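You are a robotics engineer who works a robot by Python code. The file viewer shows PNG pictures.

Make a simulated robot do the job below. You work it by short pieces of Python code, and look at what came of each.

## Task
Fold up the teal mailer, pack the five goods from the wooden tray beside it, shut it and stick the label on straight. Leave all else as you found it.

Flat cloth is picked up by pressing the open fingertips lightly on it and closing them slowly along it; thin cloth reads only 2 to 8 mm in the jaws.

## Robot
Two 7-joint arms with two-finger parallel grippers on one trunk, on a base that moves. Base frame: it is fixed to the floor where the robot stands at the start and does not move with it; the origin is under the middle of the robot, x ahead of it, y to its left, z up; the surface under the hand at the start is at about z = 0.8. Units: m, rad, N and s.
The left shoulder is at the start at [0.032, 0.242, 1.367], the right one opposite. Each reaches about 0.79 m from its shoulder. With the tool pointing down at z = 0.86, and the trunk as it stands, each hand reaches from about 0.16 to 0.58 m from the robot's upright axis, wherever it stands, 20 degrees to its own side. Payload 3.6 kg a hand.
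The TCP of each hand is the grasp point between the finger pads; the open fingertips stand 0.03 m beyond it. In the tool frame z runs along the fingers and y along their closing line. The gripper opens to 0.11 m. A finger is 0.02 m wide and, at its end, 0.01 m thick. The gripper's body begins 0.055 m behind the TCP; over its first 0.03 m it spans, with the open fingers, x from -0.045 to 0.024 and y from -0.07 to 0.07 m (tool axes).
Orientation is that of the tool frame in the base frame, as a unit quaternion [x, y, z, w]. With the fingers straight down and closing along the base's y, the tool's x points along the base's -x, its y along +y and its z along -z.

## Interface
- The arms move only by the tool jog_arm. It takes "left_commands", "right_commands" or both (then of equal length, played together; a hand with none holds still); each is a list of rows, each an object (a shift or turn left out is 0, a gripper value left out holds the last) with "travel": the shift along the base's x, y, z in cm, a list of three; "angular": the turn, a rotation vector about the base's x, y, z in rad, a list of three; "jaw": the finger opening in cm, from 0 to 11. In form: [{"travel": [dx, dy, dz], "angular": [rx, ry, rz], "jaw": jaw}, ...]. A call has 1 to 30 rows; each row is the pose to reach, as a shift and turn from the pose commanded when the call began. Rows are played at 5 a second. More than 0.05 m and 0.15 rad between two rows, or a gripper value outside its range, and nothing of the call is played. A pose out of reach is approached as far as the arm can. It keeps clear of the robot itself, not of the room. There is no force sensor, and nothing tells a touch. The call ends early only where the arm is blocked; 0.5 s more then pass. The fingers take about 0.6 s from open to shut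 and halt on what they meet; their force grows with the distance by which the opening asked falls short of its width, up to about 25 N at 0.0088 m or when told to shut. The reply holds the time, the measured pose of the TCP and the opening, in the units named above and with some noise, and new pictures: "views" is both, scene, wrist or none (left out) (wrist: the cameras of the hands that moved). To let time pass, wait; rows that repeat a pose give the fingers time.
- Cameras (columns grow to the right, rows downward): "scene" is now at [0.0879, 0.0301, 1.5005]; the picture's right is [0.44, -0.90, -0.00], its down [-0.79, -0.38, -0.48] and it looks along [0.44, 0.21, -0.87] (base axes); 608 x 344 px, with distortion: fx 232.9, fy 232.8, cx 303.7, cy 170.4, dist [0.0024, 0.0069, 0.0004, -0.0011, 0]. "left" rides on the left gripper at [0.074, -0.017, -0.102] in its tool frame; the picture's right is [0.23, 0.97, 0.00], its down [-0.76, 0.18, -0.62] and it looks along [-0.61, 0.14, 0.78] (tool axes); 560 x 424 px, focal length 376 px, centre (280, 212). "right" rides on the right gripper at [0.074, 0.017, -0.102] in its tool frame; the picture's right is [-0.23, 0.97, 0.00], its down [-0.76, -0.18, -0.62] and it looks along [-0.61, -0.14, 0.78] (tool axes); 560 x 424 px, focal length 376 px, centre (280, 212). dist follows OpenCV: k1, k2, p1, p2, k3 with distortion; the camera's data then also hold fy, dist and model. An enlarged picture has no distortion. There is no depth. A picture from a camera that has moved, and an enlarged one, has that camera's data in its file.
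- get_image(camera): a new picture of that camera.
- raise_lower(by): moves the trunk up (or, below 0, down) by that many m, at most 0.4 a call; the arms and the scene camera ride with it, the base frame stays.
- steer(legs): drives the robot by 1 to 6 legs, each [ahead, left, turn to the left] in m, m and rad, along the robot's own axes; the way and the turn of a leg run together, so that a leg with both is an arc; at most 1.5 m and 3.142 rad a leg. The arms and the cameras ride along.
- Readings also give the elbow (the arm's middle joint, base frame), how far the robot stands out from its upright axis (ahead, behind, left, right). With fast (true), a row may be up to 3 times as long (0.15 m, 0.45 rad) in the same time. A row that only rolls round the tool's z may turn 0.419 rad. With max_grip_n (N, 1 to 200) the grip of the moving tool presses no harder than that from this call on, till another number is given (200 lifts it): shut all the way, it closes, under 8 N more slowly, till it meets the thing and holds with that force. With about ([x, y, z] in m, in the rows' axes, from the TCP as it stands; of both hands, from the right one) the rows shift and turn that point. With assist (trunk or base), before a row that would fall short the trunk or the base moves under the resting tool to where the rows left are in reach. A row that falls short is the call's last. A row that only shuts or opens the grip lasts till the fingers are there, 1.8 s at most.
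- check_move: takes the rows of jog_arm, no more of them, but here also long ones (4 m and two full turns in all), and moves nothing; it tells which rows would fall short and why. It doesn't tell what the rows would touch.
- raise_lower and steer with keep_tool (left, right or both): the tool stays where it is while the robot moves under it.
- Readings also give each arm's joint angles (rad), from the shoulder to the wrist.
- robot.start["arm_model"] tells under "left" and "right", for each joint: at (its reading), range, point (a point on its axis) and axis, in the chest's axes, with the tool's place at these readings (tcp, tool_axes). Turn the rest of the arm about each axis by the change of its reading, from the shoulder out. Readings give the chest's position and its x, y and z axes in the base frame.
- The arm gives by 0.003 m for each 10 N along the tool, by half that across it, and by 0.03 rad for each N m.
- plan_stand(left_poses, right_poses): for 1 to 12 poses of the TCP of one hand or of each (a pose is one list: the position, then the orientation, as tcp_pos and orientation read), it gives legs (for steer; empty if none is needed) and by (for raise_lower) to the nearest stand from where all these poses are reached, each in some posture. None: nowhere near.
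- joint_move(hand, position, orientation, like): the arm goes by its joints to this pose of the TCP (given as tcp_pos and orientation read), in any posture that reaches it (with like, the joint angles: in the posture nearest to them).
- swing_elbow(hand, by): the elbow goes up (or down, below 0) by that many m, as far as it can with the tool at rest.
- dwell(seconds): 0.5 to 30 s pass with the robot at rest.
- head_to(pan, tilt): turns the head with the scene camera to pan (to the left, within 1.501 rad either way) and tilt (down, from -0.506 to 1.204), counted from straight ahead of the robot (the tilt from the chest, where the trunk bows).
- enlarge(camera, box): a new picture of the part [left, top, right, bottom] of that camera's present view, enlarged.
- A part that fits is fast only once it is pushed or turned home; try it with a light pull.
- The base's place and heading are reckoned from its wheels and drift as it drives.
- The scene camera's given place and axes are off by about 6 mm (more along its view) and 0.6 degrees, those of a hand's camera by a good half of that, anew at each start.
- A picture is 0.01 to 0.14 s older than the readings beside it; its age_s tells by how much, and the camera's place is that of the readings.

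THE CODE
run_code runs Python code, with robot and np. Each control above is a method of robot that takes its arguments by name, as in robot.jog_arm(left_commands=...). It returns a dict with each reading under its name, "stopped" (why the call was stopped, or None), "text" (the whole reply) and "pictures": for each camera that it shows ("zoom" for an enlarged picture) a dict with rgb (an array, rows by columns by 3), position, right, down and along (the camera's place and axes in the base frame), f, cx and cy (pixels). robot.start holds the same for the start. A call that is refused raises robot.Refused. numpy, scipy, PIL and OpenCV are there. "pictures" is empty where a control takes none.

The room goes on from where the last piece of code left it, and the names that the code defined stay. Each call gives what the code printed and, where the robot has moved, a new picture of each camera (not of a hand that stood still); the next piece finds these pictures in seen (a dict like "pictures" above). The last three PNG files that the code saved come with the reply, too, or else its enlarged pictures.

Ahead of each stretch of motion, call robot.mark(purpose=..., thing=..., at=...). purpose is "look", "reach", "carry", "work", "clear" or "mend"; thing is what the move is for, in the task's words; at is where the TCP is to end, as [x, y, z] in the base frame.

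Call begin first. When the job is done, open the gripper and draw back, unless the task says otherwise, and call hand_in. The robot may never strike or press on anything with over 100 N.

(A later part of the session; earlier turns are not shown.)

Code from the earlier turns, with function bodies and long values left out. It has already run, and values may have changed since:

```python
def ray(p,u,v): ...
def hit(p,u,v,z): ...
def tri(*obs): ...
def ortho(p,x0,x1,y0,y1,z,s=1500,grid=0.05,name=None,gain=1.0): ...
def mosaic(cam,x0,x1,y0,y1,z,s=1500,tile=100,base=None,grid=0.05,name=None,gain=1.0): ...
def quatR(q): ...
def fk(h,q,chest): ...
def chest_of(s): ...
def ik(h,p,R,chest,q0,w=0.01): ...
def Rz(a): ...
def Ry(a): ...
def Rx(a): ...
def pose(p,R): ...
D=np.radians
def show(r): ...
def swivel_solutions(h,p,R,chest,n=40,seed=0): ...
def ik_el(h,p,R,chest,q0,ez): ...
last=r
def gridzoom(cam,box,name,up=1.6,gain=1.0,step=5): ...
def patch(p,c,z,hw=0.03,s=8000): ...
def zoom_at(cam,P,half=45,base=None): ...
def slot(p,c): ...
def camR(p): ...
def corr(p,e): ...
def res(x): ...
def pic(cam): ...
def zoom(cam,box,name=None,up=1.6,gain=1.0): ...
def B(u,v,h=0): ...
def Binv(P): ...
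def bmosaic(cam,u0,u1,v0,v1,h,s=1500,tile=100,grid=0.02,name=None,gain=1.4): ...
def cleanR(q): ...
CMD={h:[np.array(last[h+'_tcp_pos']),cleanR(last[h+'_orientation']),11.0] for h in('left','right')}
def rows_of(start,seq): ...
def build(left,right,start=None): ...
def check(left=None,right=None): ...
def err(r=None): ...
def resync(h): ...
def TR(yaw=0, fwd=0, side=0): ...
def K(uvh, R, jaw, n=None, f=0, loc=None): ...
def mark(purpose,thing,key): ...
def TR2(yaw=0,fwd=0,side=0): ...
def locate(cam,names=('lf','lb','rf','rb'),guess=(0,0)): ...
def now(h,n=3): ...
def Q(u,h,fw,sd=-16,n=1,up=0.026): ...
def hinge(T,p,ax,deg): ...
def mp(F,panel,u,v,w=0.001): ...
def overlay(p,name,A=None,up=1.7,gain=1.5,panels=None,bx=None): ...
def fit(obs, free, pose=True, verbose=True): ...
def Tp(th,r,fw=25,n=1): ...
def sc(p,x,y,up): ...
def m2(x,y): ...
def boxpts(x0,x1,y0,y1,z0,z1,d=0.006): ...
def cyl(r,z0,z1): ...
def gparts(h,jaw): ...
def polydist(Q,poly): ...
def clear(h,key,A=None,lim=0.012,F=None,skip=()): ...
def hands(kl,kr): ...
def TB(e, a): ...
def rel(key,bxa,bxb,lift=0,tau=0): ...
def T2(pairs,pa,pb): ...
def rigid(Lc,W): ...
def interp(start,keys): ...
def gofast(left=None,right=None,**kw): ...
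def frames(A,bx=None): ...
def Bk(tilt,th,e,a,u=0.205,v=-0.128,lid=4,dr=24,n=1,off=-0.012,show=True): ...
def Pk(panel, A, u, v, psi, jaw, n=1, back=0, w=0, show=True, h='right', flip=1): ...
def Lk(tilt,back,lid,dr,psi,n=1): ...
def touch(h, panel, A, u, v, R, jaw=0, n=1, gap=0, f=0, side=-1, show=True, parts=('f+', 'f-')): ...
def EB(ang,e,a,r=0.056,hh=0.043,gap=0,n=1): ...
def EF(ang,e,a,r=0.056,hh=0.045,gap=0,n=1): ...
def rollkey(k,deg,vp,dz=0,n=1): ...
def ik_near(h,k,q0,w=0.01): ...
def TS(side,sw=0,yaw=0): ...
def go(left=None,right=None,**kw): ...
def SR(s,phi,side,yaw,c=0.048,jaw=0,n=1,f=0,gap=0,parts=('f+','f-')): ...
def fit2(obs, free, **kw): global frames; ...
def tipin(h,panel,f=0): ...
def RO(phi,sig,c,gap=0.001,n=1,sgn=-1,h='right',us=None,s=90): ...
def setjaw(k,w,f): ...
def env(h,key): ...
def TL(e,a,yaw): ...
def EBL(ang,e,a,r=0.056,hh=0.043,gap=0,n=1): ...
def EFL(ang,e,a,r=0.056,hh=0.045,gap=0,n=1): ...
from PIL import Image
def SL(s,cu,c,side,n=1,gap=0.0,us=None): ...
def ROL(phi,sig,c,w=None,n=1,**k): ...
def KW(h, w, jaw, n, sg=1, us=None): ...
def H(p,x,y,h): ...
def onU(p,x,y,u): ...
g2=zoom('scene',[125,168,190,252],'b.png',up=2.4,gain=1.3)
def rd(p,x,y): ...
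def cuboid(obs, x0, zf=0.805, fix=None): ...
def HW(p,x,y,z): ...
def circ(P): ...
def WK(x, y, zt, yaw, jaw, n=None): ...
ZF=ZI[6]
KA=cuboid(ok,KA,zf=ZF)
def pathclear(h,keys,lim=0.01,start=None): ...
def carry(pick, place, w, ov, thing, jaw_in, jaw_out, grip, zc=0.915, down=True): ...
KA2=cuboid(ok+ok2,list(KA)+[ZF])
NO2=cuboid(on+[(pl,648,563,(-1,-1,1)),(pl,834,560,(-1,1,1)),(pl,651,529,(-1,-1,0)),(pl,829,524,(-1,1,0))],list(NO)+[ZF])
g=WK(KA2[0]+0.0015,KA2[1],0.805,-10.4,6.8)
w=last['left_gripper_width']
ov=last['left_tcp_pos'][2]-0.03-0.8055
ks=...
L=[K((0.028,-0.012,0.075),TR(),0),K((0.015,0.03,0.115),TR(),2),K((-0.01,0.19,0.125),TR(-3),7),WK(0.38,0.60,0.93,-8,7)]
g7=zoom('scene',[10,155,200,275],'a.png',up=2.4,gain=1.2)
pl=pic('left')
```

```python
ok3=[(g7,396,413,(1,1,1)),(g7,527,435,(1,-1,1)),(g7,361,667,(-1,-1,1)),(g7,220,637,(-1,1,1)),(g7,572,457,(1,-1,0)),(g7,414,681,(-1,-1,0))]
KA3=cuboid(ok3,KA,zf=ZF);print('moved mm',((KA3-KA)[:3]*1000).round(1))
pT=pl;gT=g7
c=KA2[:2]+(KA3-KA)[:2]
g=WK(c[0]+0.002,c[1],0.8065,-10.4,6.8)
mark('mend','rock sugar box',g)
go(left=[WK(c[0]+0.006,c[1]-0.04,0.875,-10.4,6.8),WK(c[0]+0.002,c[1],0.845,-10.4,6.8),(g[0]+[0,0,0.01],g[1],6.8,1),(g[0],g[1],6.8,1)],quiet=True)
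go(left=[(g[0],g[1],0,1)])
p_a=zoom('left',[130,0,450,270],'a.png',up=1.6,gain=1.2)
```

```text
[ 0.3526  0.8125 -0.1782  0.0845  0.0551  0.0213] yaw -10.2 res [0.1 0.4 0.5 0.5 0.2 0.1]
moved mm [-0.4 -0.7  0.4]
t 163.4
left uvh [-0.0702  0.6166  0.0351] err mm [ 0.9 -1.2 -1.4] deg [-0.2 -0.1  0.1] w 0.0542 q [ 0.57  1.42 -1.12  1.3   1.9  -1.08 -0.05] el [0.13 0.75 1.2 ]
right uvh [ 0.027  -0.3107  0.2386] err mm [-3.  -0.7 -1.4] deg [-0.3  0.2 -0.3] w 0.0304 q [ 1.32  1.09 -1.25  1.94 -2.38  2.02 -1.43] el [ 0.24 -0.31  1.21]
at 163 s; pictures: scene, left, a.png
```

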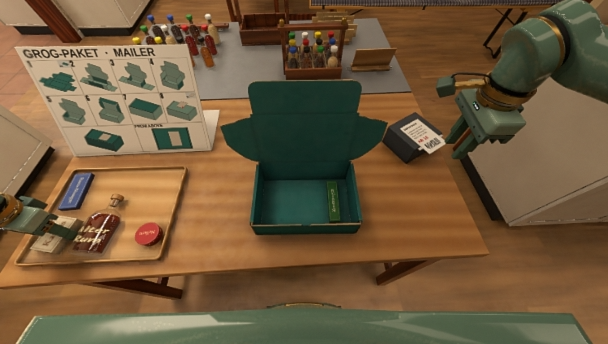

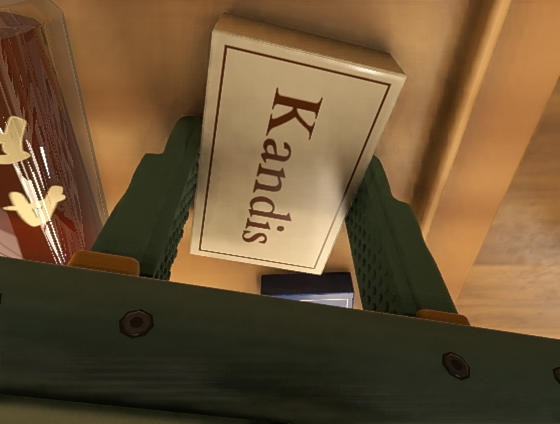

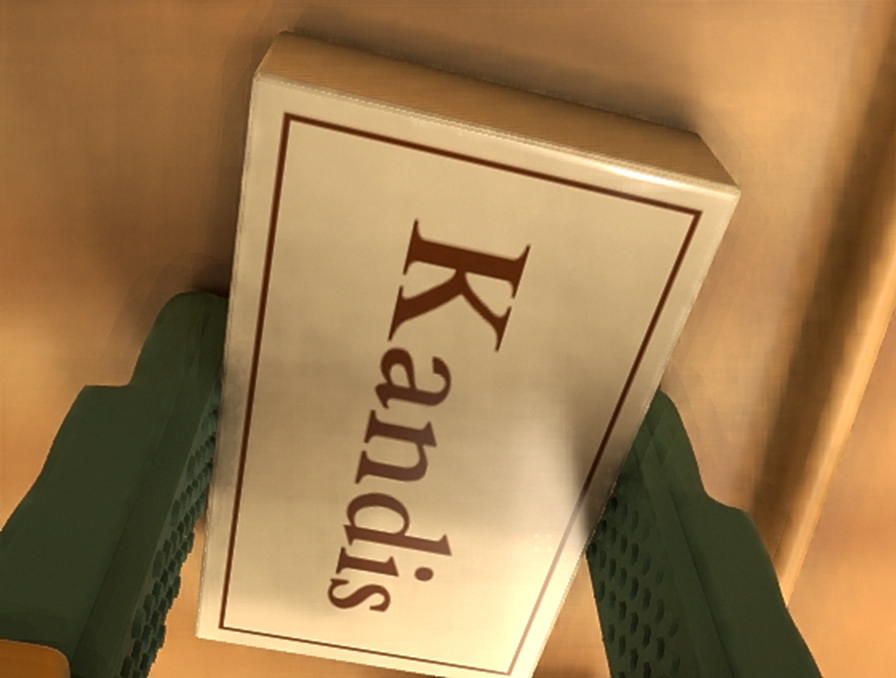

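```python
mark('carry','rock sugar box',K((0.032,-0.014,0.003),TR(),0))
go(left=[(g[0]+[0,0,0.015],g[1],0,1),(g[0]+[0,-0.005,0.05],g[1],0,1)])
p_b=zoom('left',[130,0,450,270],'a.png',up=1.6,gain=1.2)
```

```text
t 164.3
left uvh [-0.0701  0.6122  0.0883] err mm [ 1.  -0.6  1.8] deg [-0.2 -0.1  0.1] w 0.0542 q [ 0.6   1.53 -1.09  1.44  1.94 -1.17  0.04] el [0.12 0.75 1.24]
right uvh [ 0.0269 -0.3108  0.2385] err mm [-3.1 -0.8 -1.5] deg [-0.3  0.2 -0.3] w 0.0304 q [ 1.32  1.09 -1.25  1.94 -2.38  2.02 -1.43] el [ 0.24 -0.31  1.21]
at 164 s; pictures: scene, left, a.png
```

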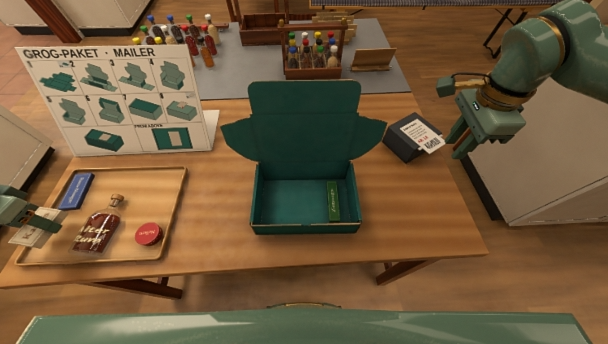

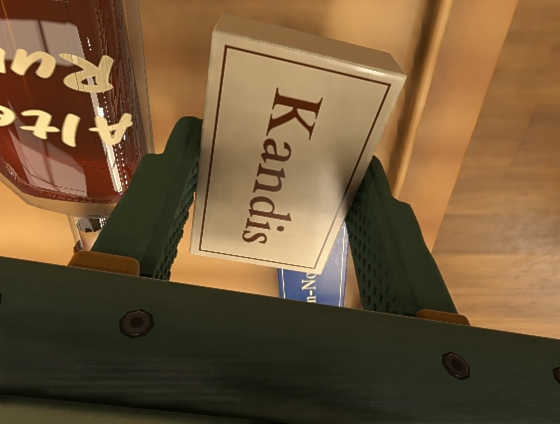

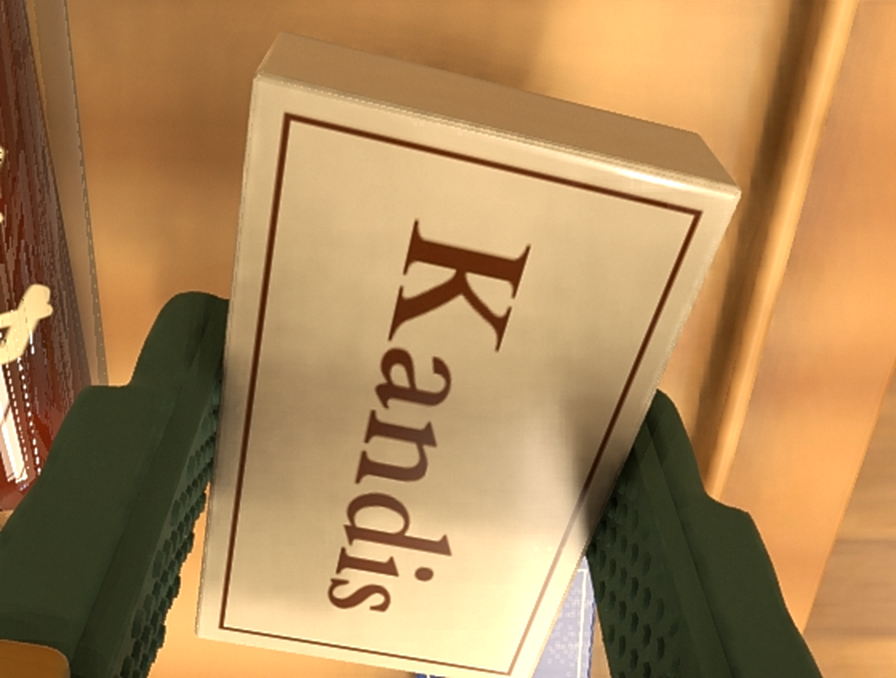

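```python
ks=[WK(0.41,0.50,0.862,-3,0),K((0.0,0.225,0.085),TR(),0),K((0.008,0.18,0.112),TR(),0),K((0.028,0.01,0.108),TR(),0),K((0.033,-0.014,0.08),TR(),0,1),K((0.033,-0.014,0.016),TR(),0),K((0.033,-0.014,0.0022),TR(),0,2)]
go(left=ks)
pl=pic('left');overlay(pl,'l.png',up=2,gain=1.4)
```

```text
t 168.6
left uvh [ 0.036  -0.0149  0.0345] err mm [ 3.  -0.9  2.3] deg [-0.1 -0.1  0. ] w 0.0542 q [ 0.99  0.07 -1.4   1.27  1.45 -1.77  1.73] el [0.33 0.43 1.07]
right uvh [ 0.0269 -0.3111  0.2385] err mm [-3.1 -1.1 -1.5] deg [-0.2 -0.  -0.3] w 0.0304 q [ 1.32  1.09 -1.25  1.94 -2.38  2.02 -1.43] el [ 0.24 -0.31  1.22]
at 169 s; pictures: scene, left, l.png
```

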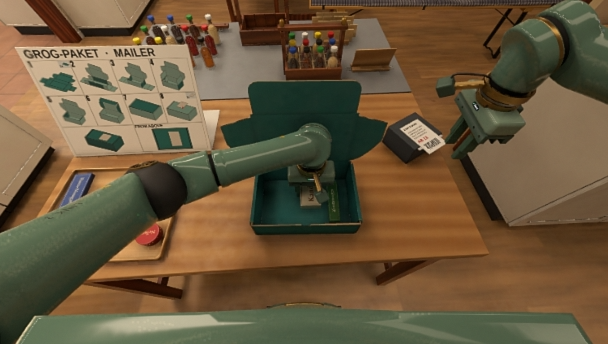

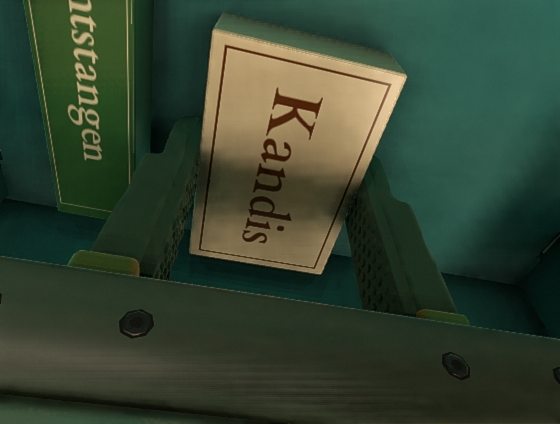

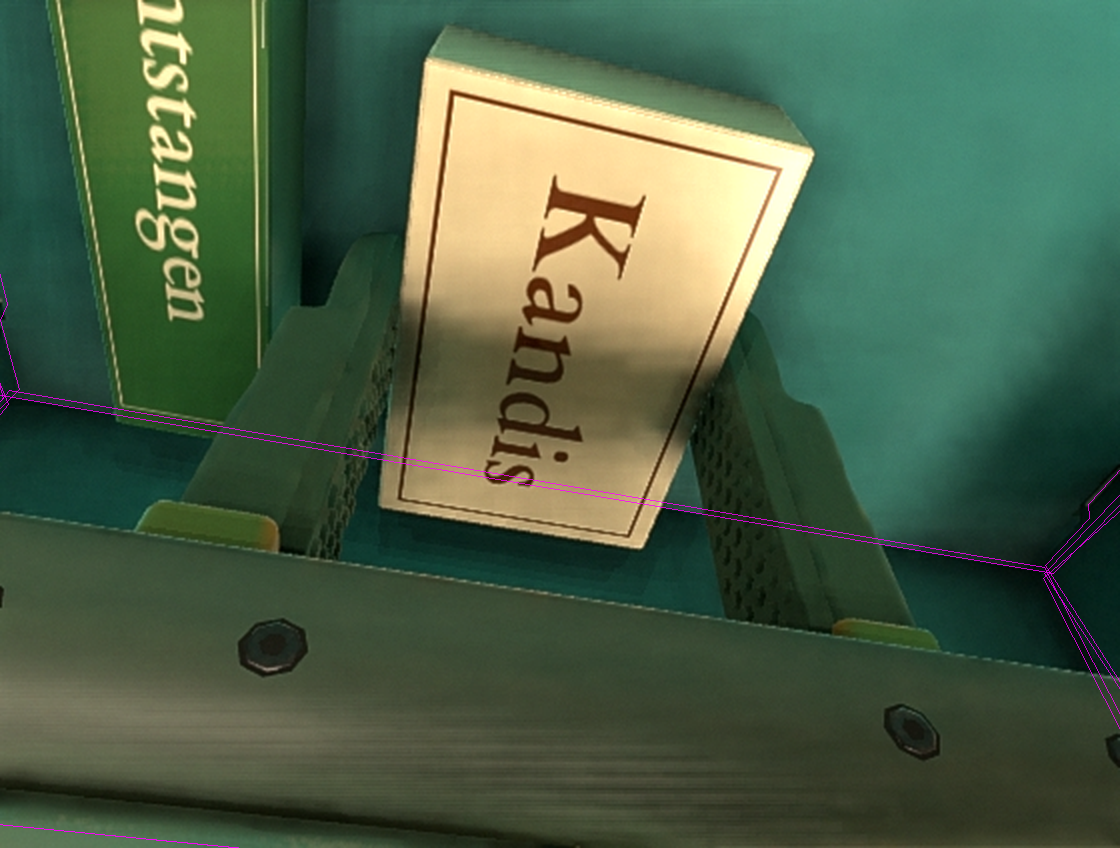

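```python
k0=CMD['left'];mark('clear','rock sugar box',k0)
print('tin',circ([HW(pT,x,y,0.824) for x,y in[(650,138),(524,10),(775,10),(555,92),(745,88)]]),'rim foot',[HW(pT,x,y,ZF) for x,y in[(497,60),(510,300)]])
go(left=[(k0[0],k0[1],6.2,1)],quiet=True)
TI=np.array([0.3485,0.5885])
L=[K((0.03,-0.012,0.075),TR(),6.2),K((0.015,0.03,0.112),TR(-3),6.2),K((-0.02,0.19,0.112),TR(-25),7.2),WK(TI[0]+0.006,TI[1]-0.035,0.875,-60,7.2),WK(TI[0],TI[1],0.85,-65,7.2)]
print(pathclear('left',L,lim=0.006))
mark('reach','clove tin',WK(TI[0],TI[1],ZF+0.002,0,7))
go(left=L)
pl=pic('left');Image.fromarray(pl['rgb']).resize((1400,1060),Image.LANCZOS).save('l.png');pl['up']=2.5
```

```text
tin (array([0.3485, 0.585 ]), np.float64(0.056)) rim foot [array([0.3667, 0.5473, 0.8044]), array([0.4308, 0.5479, 0.8044])]
{}
t 172.6
left uvh [-0.0798  0.3917  0.081 ] err mm [-1.2 -3.6  1. ] deg [-0.1 -0.1  0.3] w 0.0714 q [ 0.59  1.39 -1.08  2.08  1.51 -1.38  0.  ] el [0.14 0.74 1.2 ]
right uvh [ 0.0269 -0.3113  0.2384] err mm [-3.1 -1.3 -1.6] deg [-0.2  0.2 -0.3] w 0.0304 q [ 1.32  1.09 -1.25  1.94 -2.38  2.02 -1.43] el [ 0.24 -0.31  1.21]
at 173 s; pictures: scene, left, l.png
```

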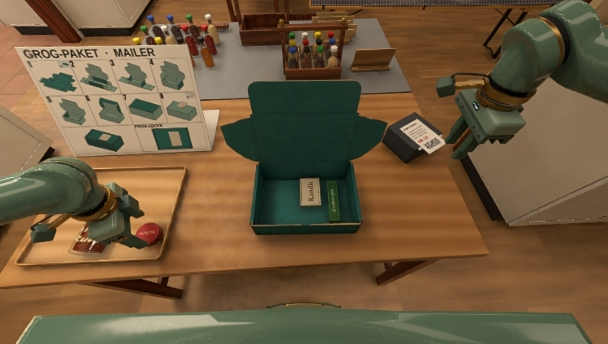

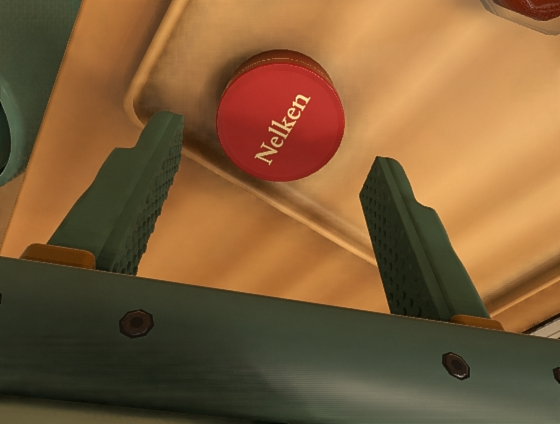

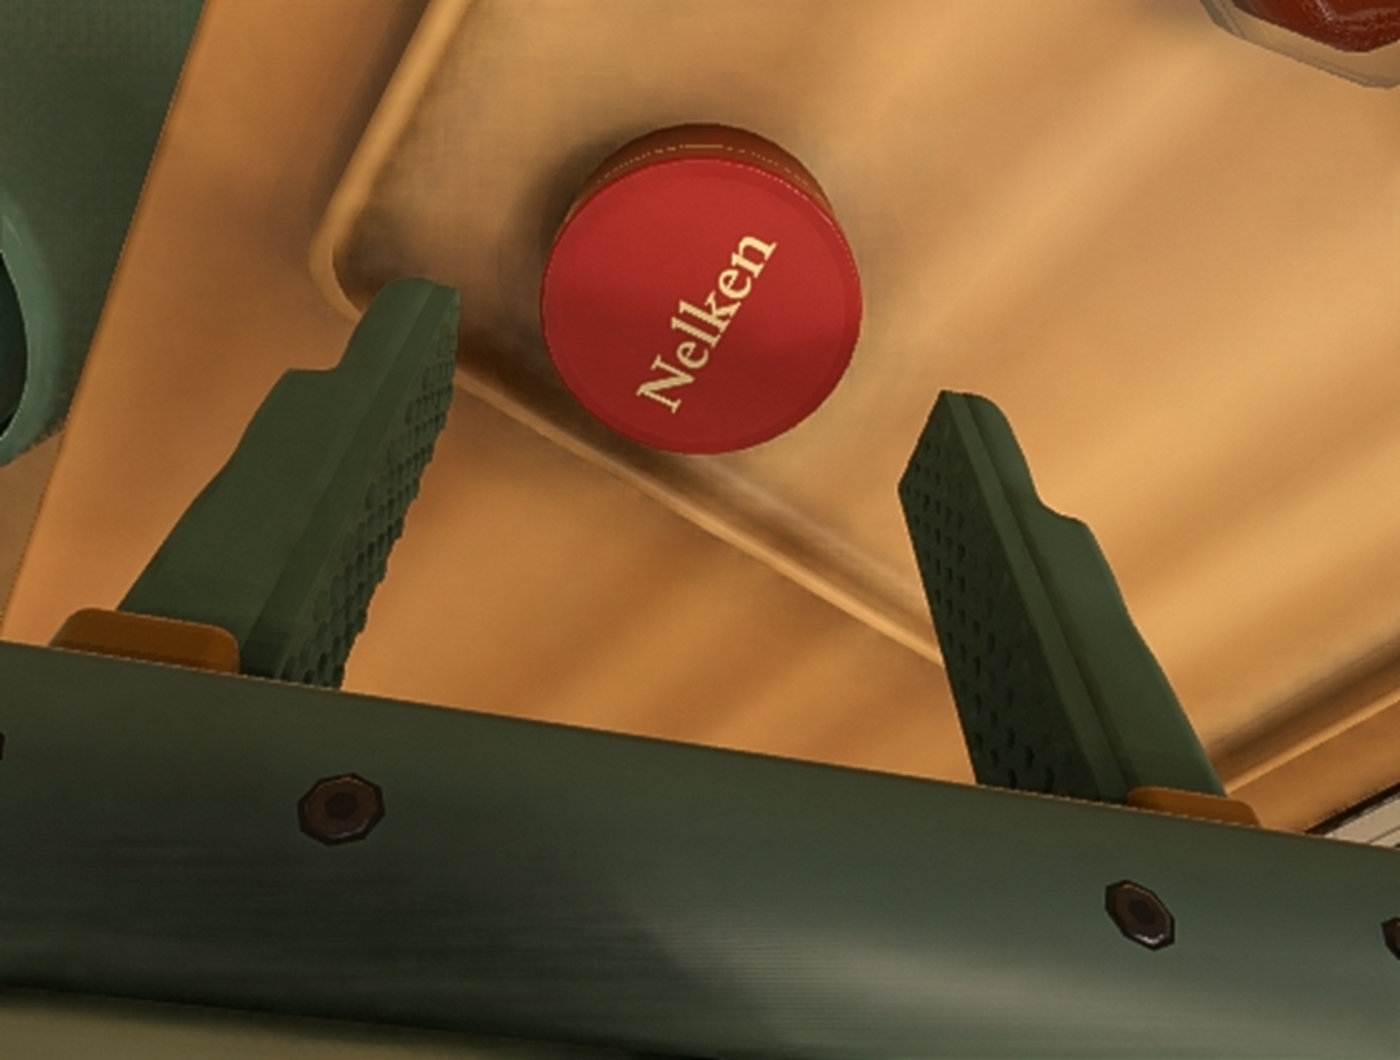

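```python
pts=[(541,305),(862,305),(700,157),(700,455),(585,410),(815,412)]
for z in(0.822,0.825,0.828):print(z,circ([HW(pl,x,y,z) for x,y in pts]),circ([HW(g2,x,y,z) for x,y in[(513,680),(750,615),(672,536),(592,755),(560,583),(700,712)]]))
TI=circ([HW(pl,x,y,0.826) for x,y in pts])[0]
e=np.array(last['left_tcp_pos'])-CMD['left'][0];print(TI,e)
g=WK(TI[0]-e[0],TI[1]-e[1],0.8075,-65,7.0)
go(left=[(g[0]+[0,0,0.012],g[1],7,1),(g[0],g[1],7,1)],quiet=True)
go(left=[(g[0],g[1],0,1)]);ov=last['left_tcp_pos'][2]-0.03-ZF;print('ov',ov)
mark('carry','clove tin',K((0.036,0.062,0.005),TR(),0))
go(left=[(g[0]+[0,0,0.015],g[1],0,1),(g[0]+[0.003,-0.005,0.04],g[1],0,1)])
p_b=zoom('left',[130,0,450,270],'a.png',up=1.6,gain=1.2);p_b['up']=1.6
```

```text
0.822 (array([0.3492, 0.5838]), np.float64(0.0581)) (array([0.3492, 0.5896]), np.float64(0.0571))
0.825 (array([0.3484, 0.585 ]), np.float64(0.0569)) (array([0.3482, 0.5877]), np.float64(0.0567))
0.828 (array([0.3474, 0.5861]), np.float64(0.0558)) (array([0.3472, 0.5856]), np.float64(0.0564))
[0.348  0.5853] [-0.0012 -0.0036  0.001 ]
t 174.6
left uvh [-0.0769  0.3959  0.0382] err mm [1.  0.2 0.7] deg [-0.4  0.1  0.3] w 0.0543 q [ 0.54  1.31 -1.11  1.96  1.42 -1.3  -0.05] el [0.14 0.74 1.17]
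right uvh [ 0.0269 -0.3108  0.2386] err mm [-3.1 -0.8 -1.4] deg [-0.2  0.2 -0.3] w 0.0304 q [ 1.32  1.09 -1.25  1.94 -2.38  2.02 -1.43] el [ 0.24 -0.31  1.21]
ov 0.0038034679619118883
t 175.6
left uvh [-0.0752  0.3896  0.0784] err mm [-0.3 -1.1  0.9] deg [-0.4  0.1  0.3] w 0.0543 q [ 0.59  1.36 -1.08  2.07  1.52 -1.4   0.01] el [0.14 0.74 1.19]
right uvh [ 0.027  -0.3107  0.2385] err mm [-3.  -0.7 -1.5] deg [-0.3  0.2 -0.3] w 0.0304 q [ 1.32  1.09 -1.25  1.94 -2.38  2.02 -1.43] el [ 0.24 -0.31  1.21]
at 176 s; pictures: scene, left, a.png
```

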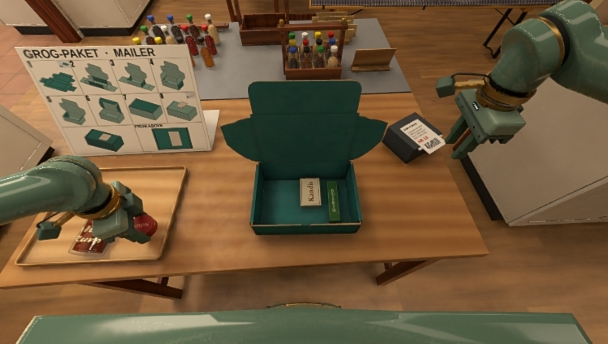

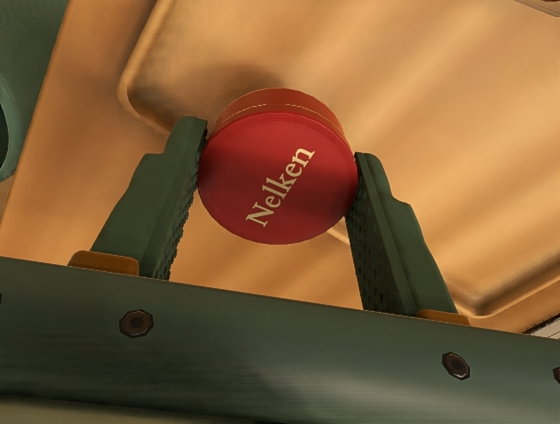

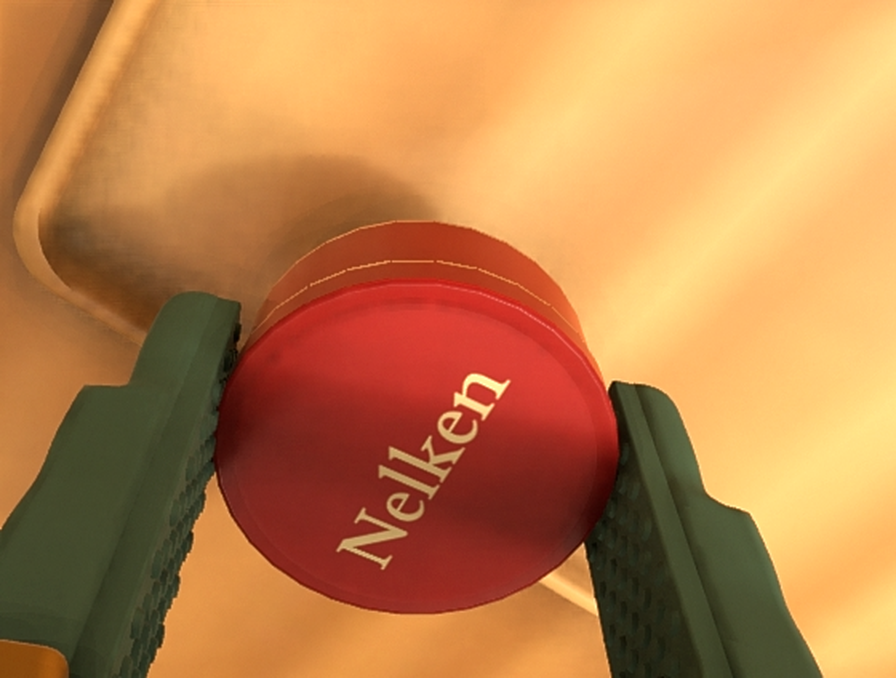

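```python
ks=[WK(0.375,0.51,0.858,-45,0),K((-0.02,0.225,0.09),TR(-22),0),K((0.0,0.175,0.114),TR(-10),0),K((0.028,0.075,0.110),TR(),0),K((0.032,0.059,0.08),TR(),0,1),K((0.032,0.059,0.018),TR(),0),K((0.032,0.059,0.0022+ov-0.0012),TR(),0,2)]
print(pathclear('left',[(k[0],k[1],5.5,k[3]) for k in ks],lim=0.008,start=[CMD['left'][0],CMD['left'][1],5.5]))
go(left=ks)
pl=pic('left');overlay(pl,'l.png',up=2,gain=1.4)
```

```text
{'f+:base': 3, 'f-:base': 3, 'body:ebl': 5, 'body:sl': 4, 'body:r1l': 3, 'body:r2l': 3}
t 179.0
left uvh [0.0334 0.0589 0.0359] err mm [ 1.4 -0.1  1.1] deg [-0.1 -0.1 -0.1] w 0.0543 q [ 0.94  0.29 -1.33  1.48  1.46 -1.82  1.71] el [0.32 0.5  1.06]
right uvh [ 0.0267 -0.311   0.2387] err mm [-3.3 -1.  -1.3] deg [-0.2 -0.  -0.3] w 0.0304 q [ 1.32  1.09 -1.25  1.94 -2.38  2.02 -1.43] el [ 0.24 -0.31  1.21]
at 179 s; pictures: scene, left, l.png
```

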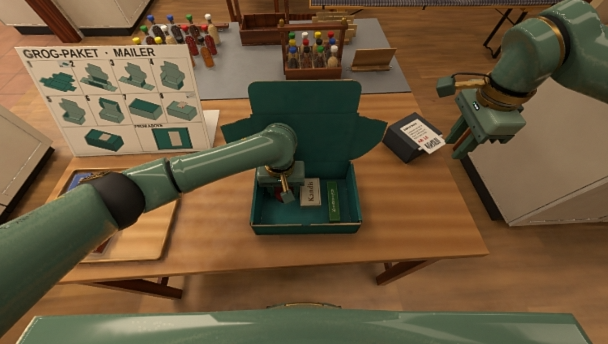

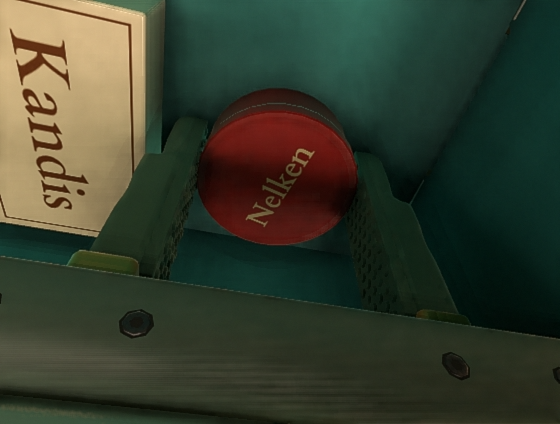

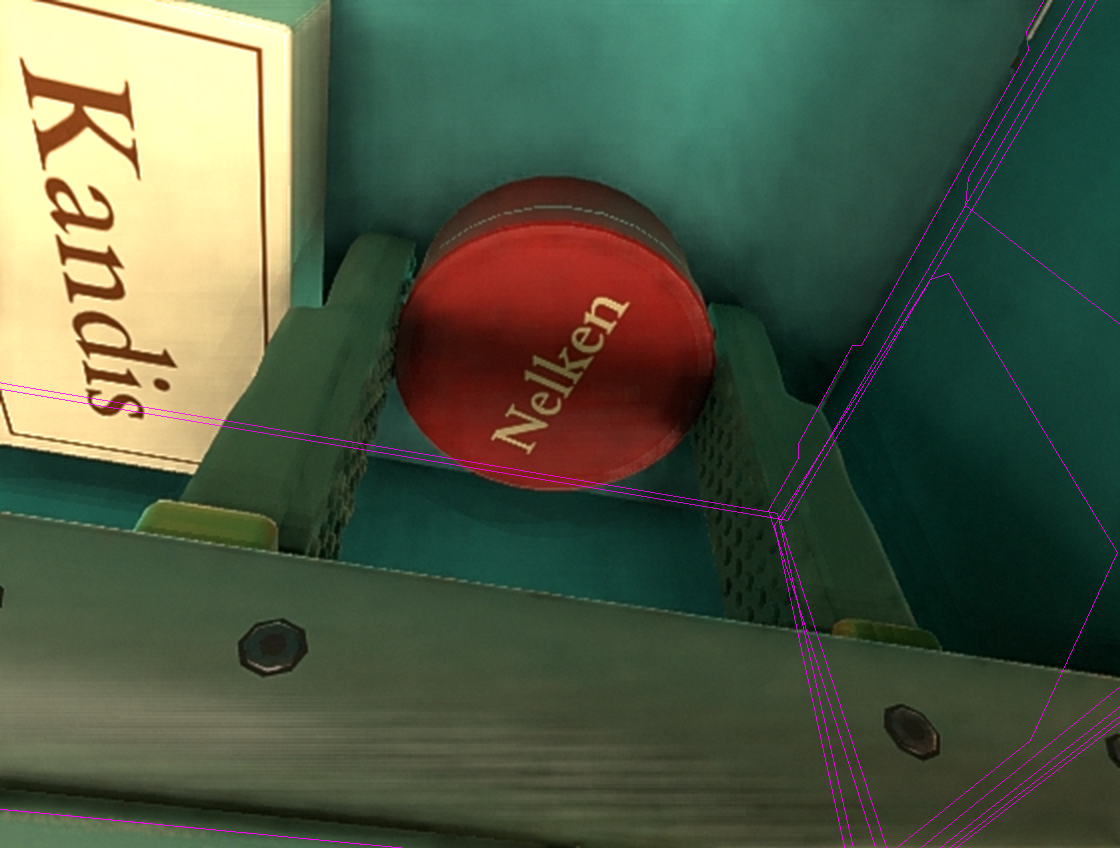

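```python
k0=CMD['left'];mark('clear','clove tin',k0)
go(left=[(k0[0],k0[1],6.2,1)],quiet=True)
yN=5.8;cN=NO2[:2]+Rz(D(yN))[:2,:2]@[-0.002,-0.002]
L=[K((0.03,0.06,0.075),TR(),6.2),K((0.018,0.09,0.112),TR(),6.2),K((0.005,0.22,0.112),TR(2),5.4),WK(cN[0]-0.004,cN[1]-0.05,0.868,yN,5.4),WK(cN[0],cN[1],0.832,yN,5.4,2)]
print(pathclear('left',L,lim=0.006),env('left',L[-1]))
mark('reach','nougat bar',WK(cN[0],cN[1],ZF+0.002,0,7))
go(left=L)
pl=pic('left');Image.fromarray(pl['rgb']).resize((1400,1060),Image.LANCZOS).save('l.png');pl['up']=2.5
zm=zoom('scene',[235,140,375,245],'s.png',up=2,gain=1.6);zm['up']=2
```

```text
{} (0, 69)
t 183.8
left uvh [0.05   0.6342 0.0629] err mm [ 1.5 -0.9  0.9] deg [ 0.   0.  -0.1] w 0.0538 q [ 0.91  0.98 -0.88  0.64  1.75 -1.52  0.11] el [0.24 0.69 1.14]
right uvh [ 0.0268 -0.3109  0.2387] err mm [-3.2 -0.9 -1.3] deg [-0.2  0.1 -0.3] w 0.0304 q [ 1.32  1.09 -1.25  1.94 -2.38  2.02 -1.43] el [ 0.24 -0.3   1.21]
at 184 s; pictures: scene, left, l.png, s.png
```

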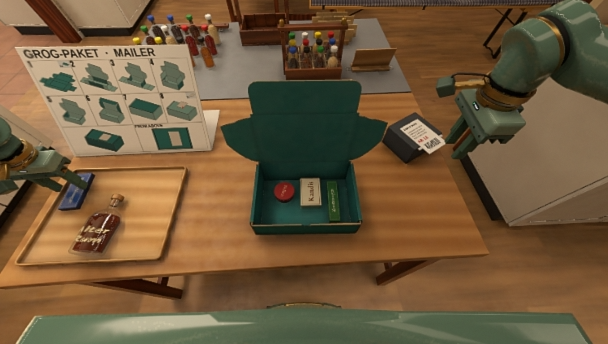

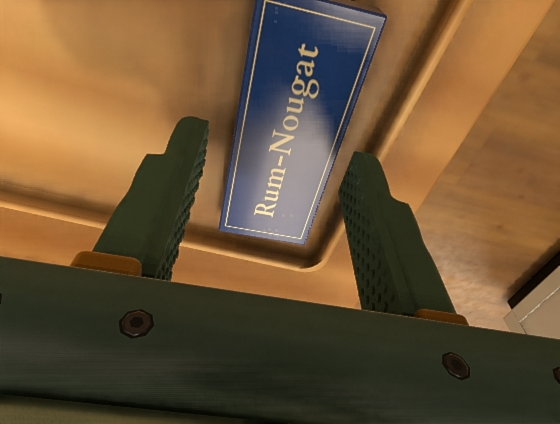

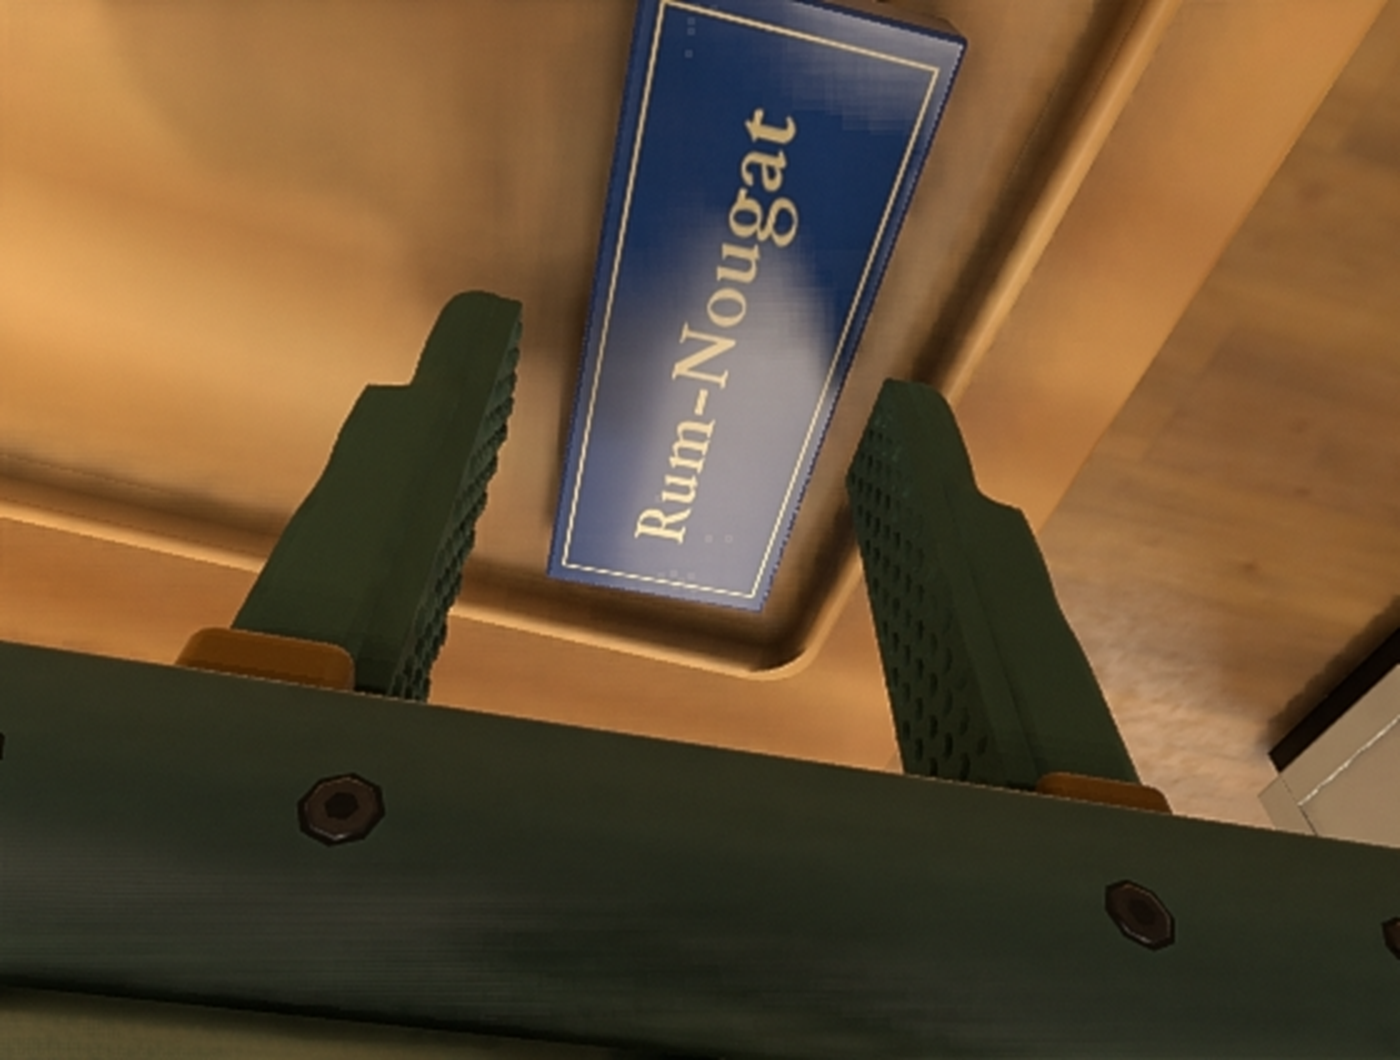

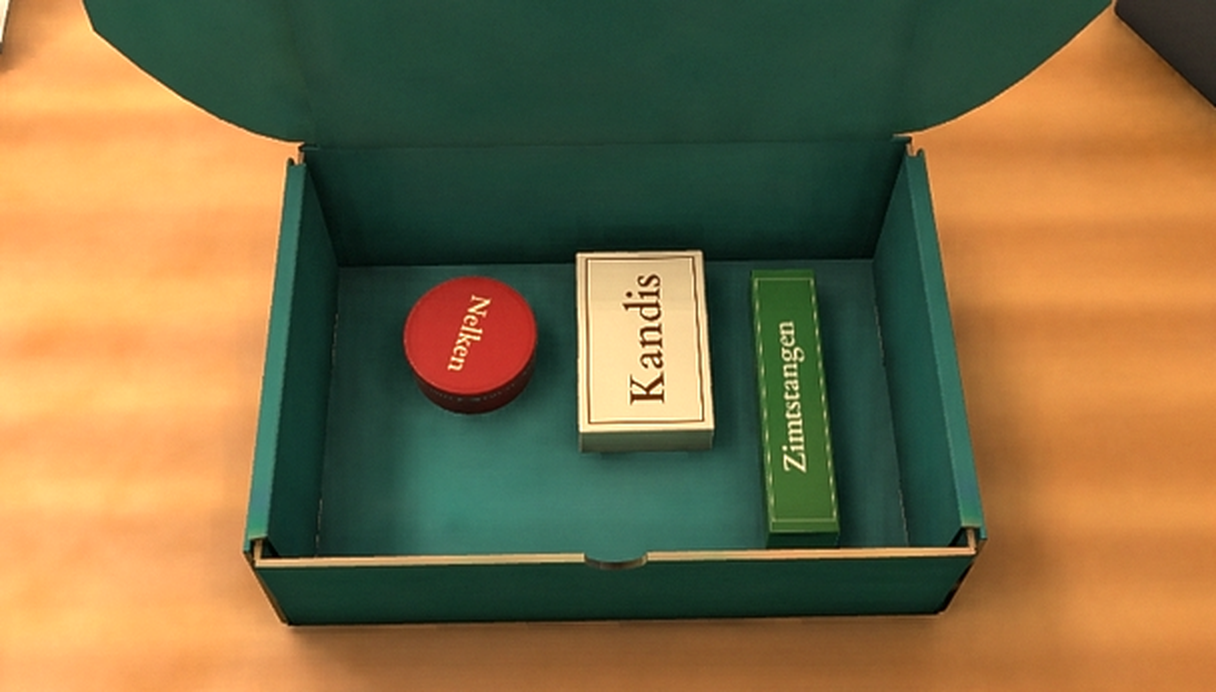

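```python
tcp=np.array(last['left_tcp_pos']);Rt=Rz(D(yN))
loc=lambda P:(Rt.T@(P-tcp))[:2].round(4)
zt=0.8185
print('bar',[loc(HW(pl,x,y,zt)) for x,y in[(548,578),(762,612),(966,42),(638,0)]])
print('rim',[loc(HW(pl,x,y,0.816)) for x,y in[(1150,0),(940,385),(822,630)]])
print('fingertip corners',[loc(HW(pl,x,y,tcp[2]-0.03)) for x,y in[(522,303),(886,380),(846,480)]])
print('kandis',[H(zm,x,y,0.023) for x,y in[(576,253),(703,251),(714,429),(579,432)]])
print('tin',circ([H(zm,x,y,0.0245) for x,y in[(404,335),(537,335),(472,277),(470,392)]]))
print('zimt',[H(zm,x,y,0.021) for x,y in[(750,270),(814,269),(839,532),(769,534)]])
```

```text
bar [array([ 0.0551, -0.0185]), array([0.0547, 0.0256]), array([-0.0538,  0.0251]), array([-0.049 , -0.0192])]
rim [array([-0.0638,  0.048 ]), array([-0.0021,  0.0424]), array([0.0592, 0.0401])]
fingertip corners [array([-0.0098, -0.0284]), array([-0.0094,  0.0272]), array([0.0098, 0.0271])]
kandis [array([0.0738, 0.013 , 0.023 ]), array([ 0.0738, -0.0426,  0.023 ]), array([-0.0109, -0.0424,  0.023 ]), array([-0.0113,  0.0127,  0.023 ])]
tin (array([0.0342, 0.0579]), np.float64(0.0555))
zimt [array([ 0.065 , -0.0627,  0.021 ]), array([ 0.065 , -0.0907,  0.021 ]), array([-0.0549, -0.0892,  0.021 ]), array([-0.0553, -0.0616,  0.021 ])]
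at 184 s; pictures: none, as the robot has not moved
```

```python
p=CMD['left'][0]+[0,0.0008,0];R=CMD['left'][1]
g=(np.array([p[0],p[1],0.8355]),R,5.4,2)
go(left=[g],quiet=True)
go(left=[(g[0],R,0,1)]);ov=last['left_tcp_pos'][2]-0.03-0.8052;print('ov',ov)
assert 0.040<last['left_gripper_width']<0.046
mark('carry','nougat bar',K((-0.034,0.042,0.004),TR(),0))
go(left=[(g[0]+[0,0,0.015],R,0,1),(g[0]+[-0.002,-0.005,0.045],R,0,1)])
p_b=zoom('left',[130,0,450,290],'a.png',up=1.6,gain=1.2);p_b['up']=1.6
```

```text
t 185.8
left uvh [0.0503 0.6352 0.0348] err mm [ 1.8 -0.7 -0.7] deg [0.  0.  0.4] w 0.0442 q [ 0.94  0.88 -0.87  0.44  1.71 -1.45 -0.02] el [0.26 0.67 1.13]
right uvh [ 0.0275 -0.31    0.2394] err mm [-2.5  0.  -0.6] deg [-0.3  0.2 -0.3] w 0.0304 q [ 1.32  1.09 -1.25  1.94 -2.38  2.02 -1.43] el [ 0.24 -0.3   1.21]
ov -0.00040000000000006697
t 186.7
left uvh [0.0462 0.6291 0.0806] err mm [-0.2 -1.8  0.1] deg [0.  0.  0.4] w 0.0442 q [ 0.87  1.05 -0.85  0.79  1.78 -1.57  0.21] el [0.22 0.7  1.15]
right uvh [ 0.0275 -0.3101  0.2392] err mm [-2.5 -0.1 -0.8] deg [-0.2  0.2 -0.3] w 0.0304 q [ 1.32  1.09 -1.25  1.94 -2.38  2.02 -1.43] el [ 0.24 -0.31  1.21]
at 187 s; pictures: scene, left, a.png
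```

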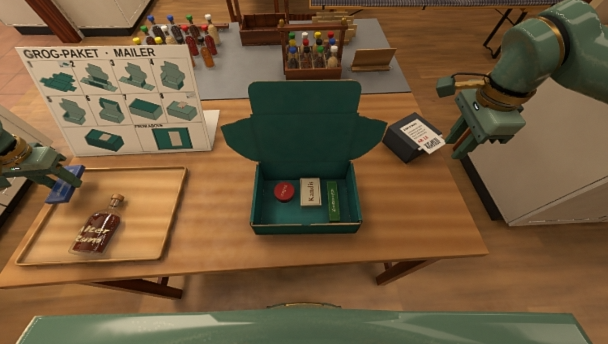

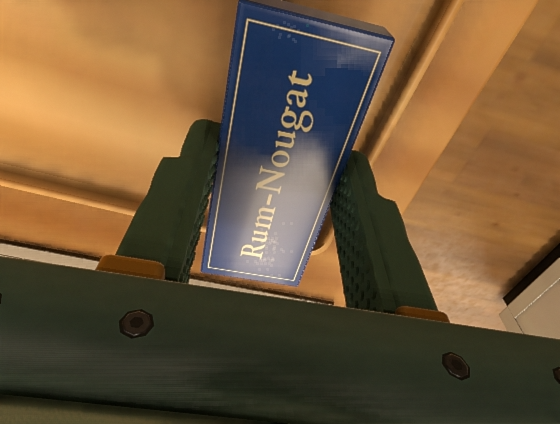

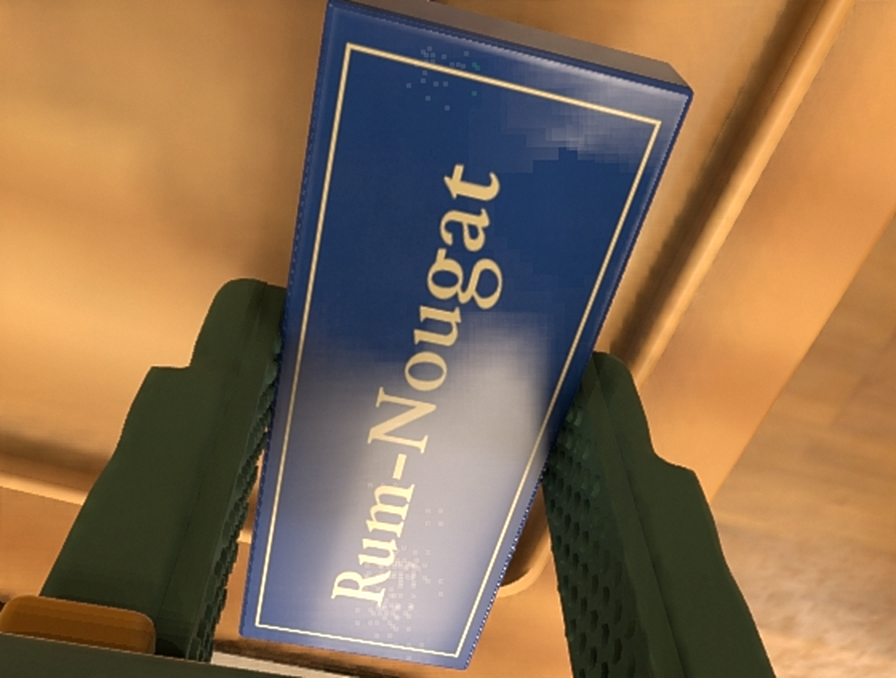

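```python
ks=[WK(0.44,0.62,0.856,-25,0),WK(0.41,0.47,0.875,-60,0),K((-0.028,0.215,0.113),TR(-78),0),K((-0.035,0.065,0.110),TR(-97),0),K((-0.036,0.045,0.08),TR(-97),0,1),K((-0.036,0.045,0.016),TR(-97),0),K((-0.036,0.045,0.0022),TR(-97),0,2)]
print(pathclear('left',[(k[0],k[1],4.5,k[3]) for k in ks],lim=0.008,start=[CMD['left'][0],CMD['left'][1],4.5]))
go(left=ks)
pl=pic('left');overlay(pl,'l.png',up=2,gain=1.6)
```

```text
{'f-:front': 7, 'carr:front': 2, 'f+:base': 0, 'f-:base': 0, 'body:front': 2}
t 191.5
left uvh [-0.0362  0.0452  0.0333] err mm [-0.2  0.2  1.1] deg [-0.2 -0.2  0.2] w 0.0442 q [ 0.8   0.31 -1.32  1.71  1.4  -1.96  0.24] el [0.29 0.51 1.04]
right uvh [ 0.0274 -0.3103  0.2393] err mm [-2.6 -0.3 -0.7] deg [-0.2  0.2 -0.3] w 0.0304 q [ 1.32  1.09 -1.25  1.94 -2.38  2.02 -1.43] el [ 0.24 -0.31  1.21]
at 192 s; pictures: scene, left, l.png
```

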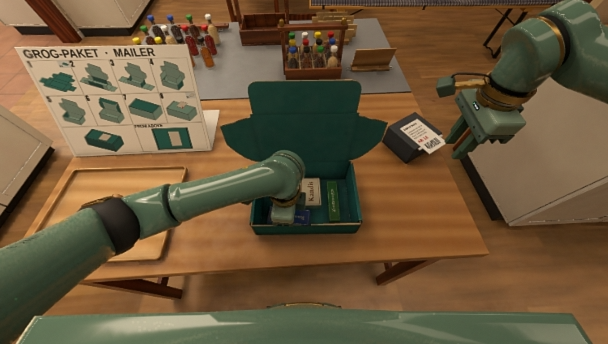

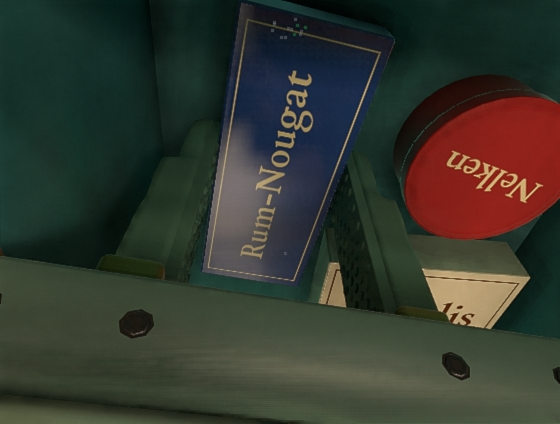

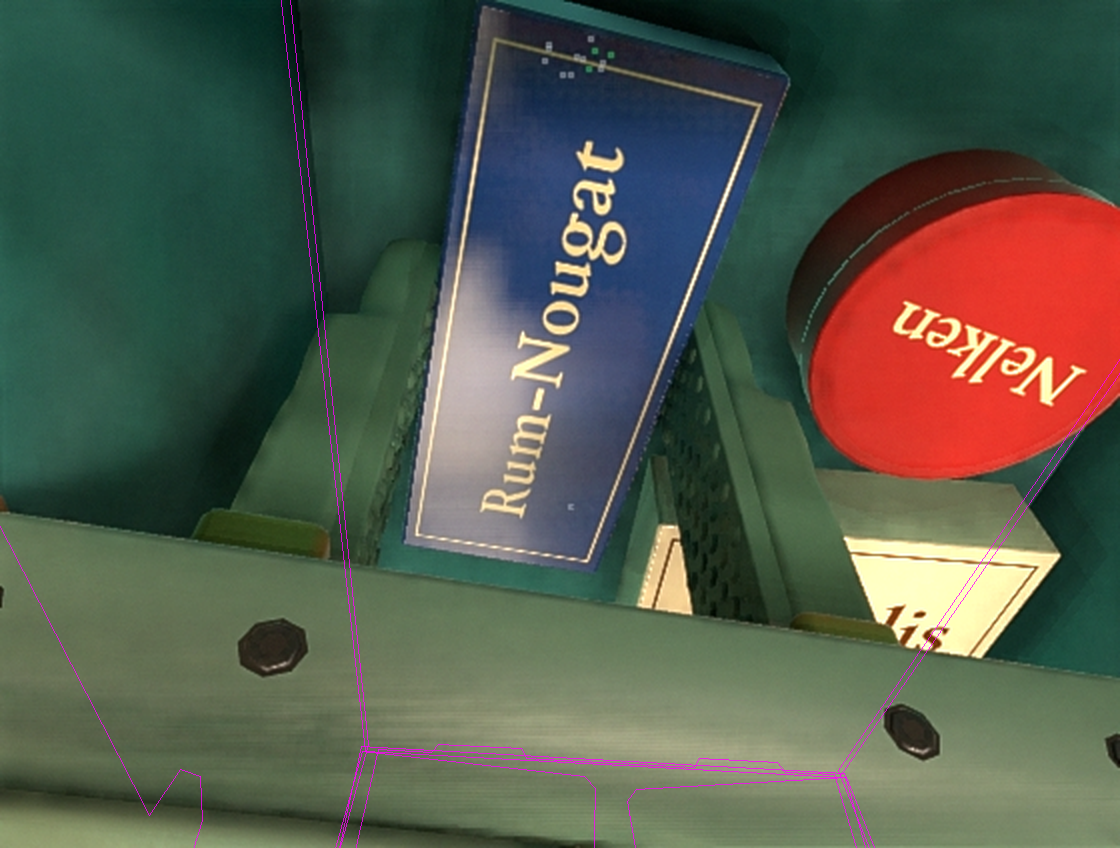

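```python
k0=CMD['left'];mark('clear','nougat bar',k0)
go(left=[(k0[0],k0[1],5.1,1)],quiet=True)
L=[K((-0.035,0.046,0.075),TR(-97),5.1),K((-0.035,0.075,0.112),TR(-92),5.1),K((-0.045,0.22,0.112),TR(-62),10),WK(0.362,0.67,0.885,-10,10.2),WK(0.36,0.71,0.868,-5,10.2)]
print(pathclear('left',L,lim=0.006))
mark('reach','rum flask',WK(0.36,0.71,ZF+0.004,0,7))
go(left=L)
pl=pic('left');Image.fromarray(pl['rgb']).resize((1400,1060),Image.LANCZOS).save('l.png');pl['up']=2.5
zm=zoom('scene',[235,140,375,245],'s.png',up=2,gain=1.6);zm['up']=2
```

```text
{}
t 196.0
left uvh [-0.0674  0.5179  0.0965] err mm [-1.3  1.2 -1.5] deg [-0.1  0.   0.2] w 0.1021 q [ 0.59  1.54 -1.06  1.79  1.75 -1.22  0.54] el [0.12 0.76 1.24]
right uvh [ 0.0275 -0.31    0.2394] err mm [-2.5  0.  -0.6] deg [-0.3  0.2 -0.3] w 0.0304 q [ 1.32  1.09 -1.25  1.94 -2.38  2.02 -1.43] el [ 0.24 -0.31  1.21]
at 196 s; pictures: scene, left, l.png, s.png
```

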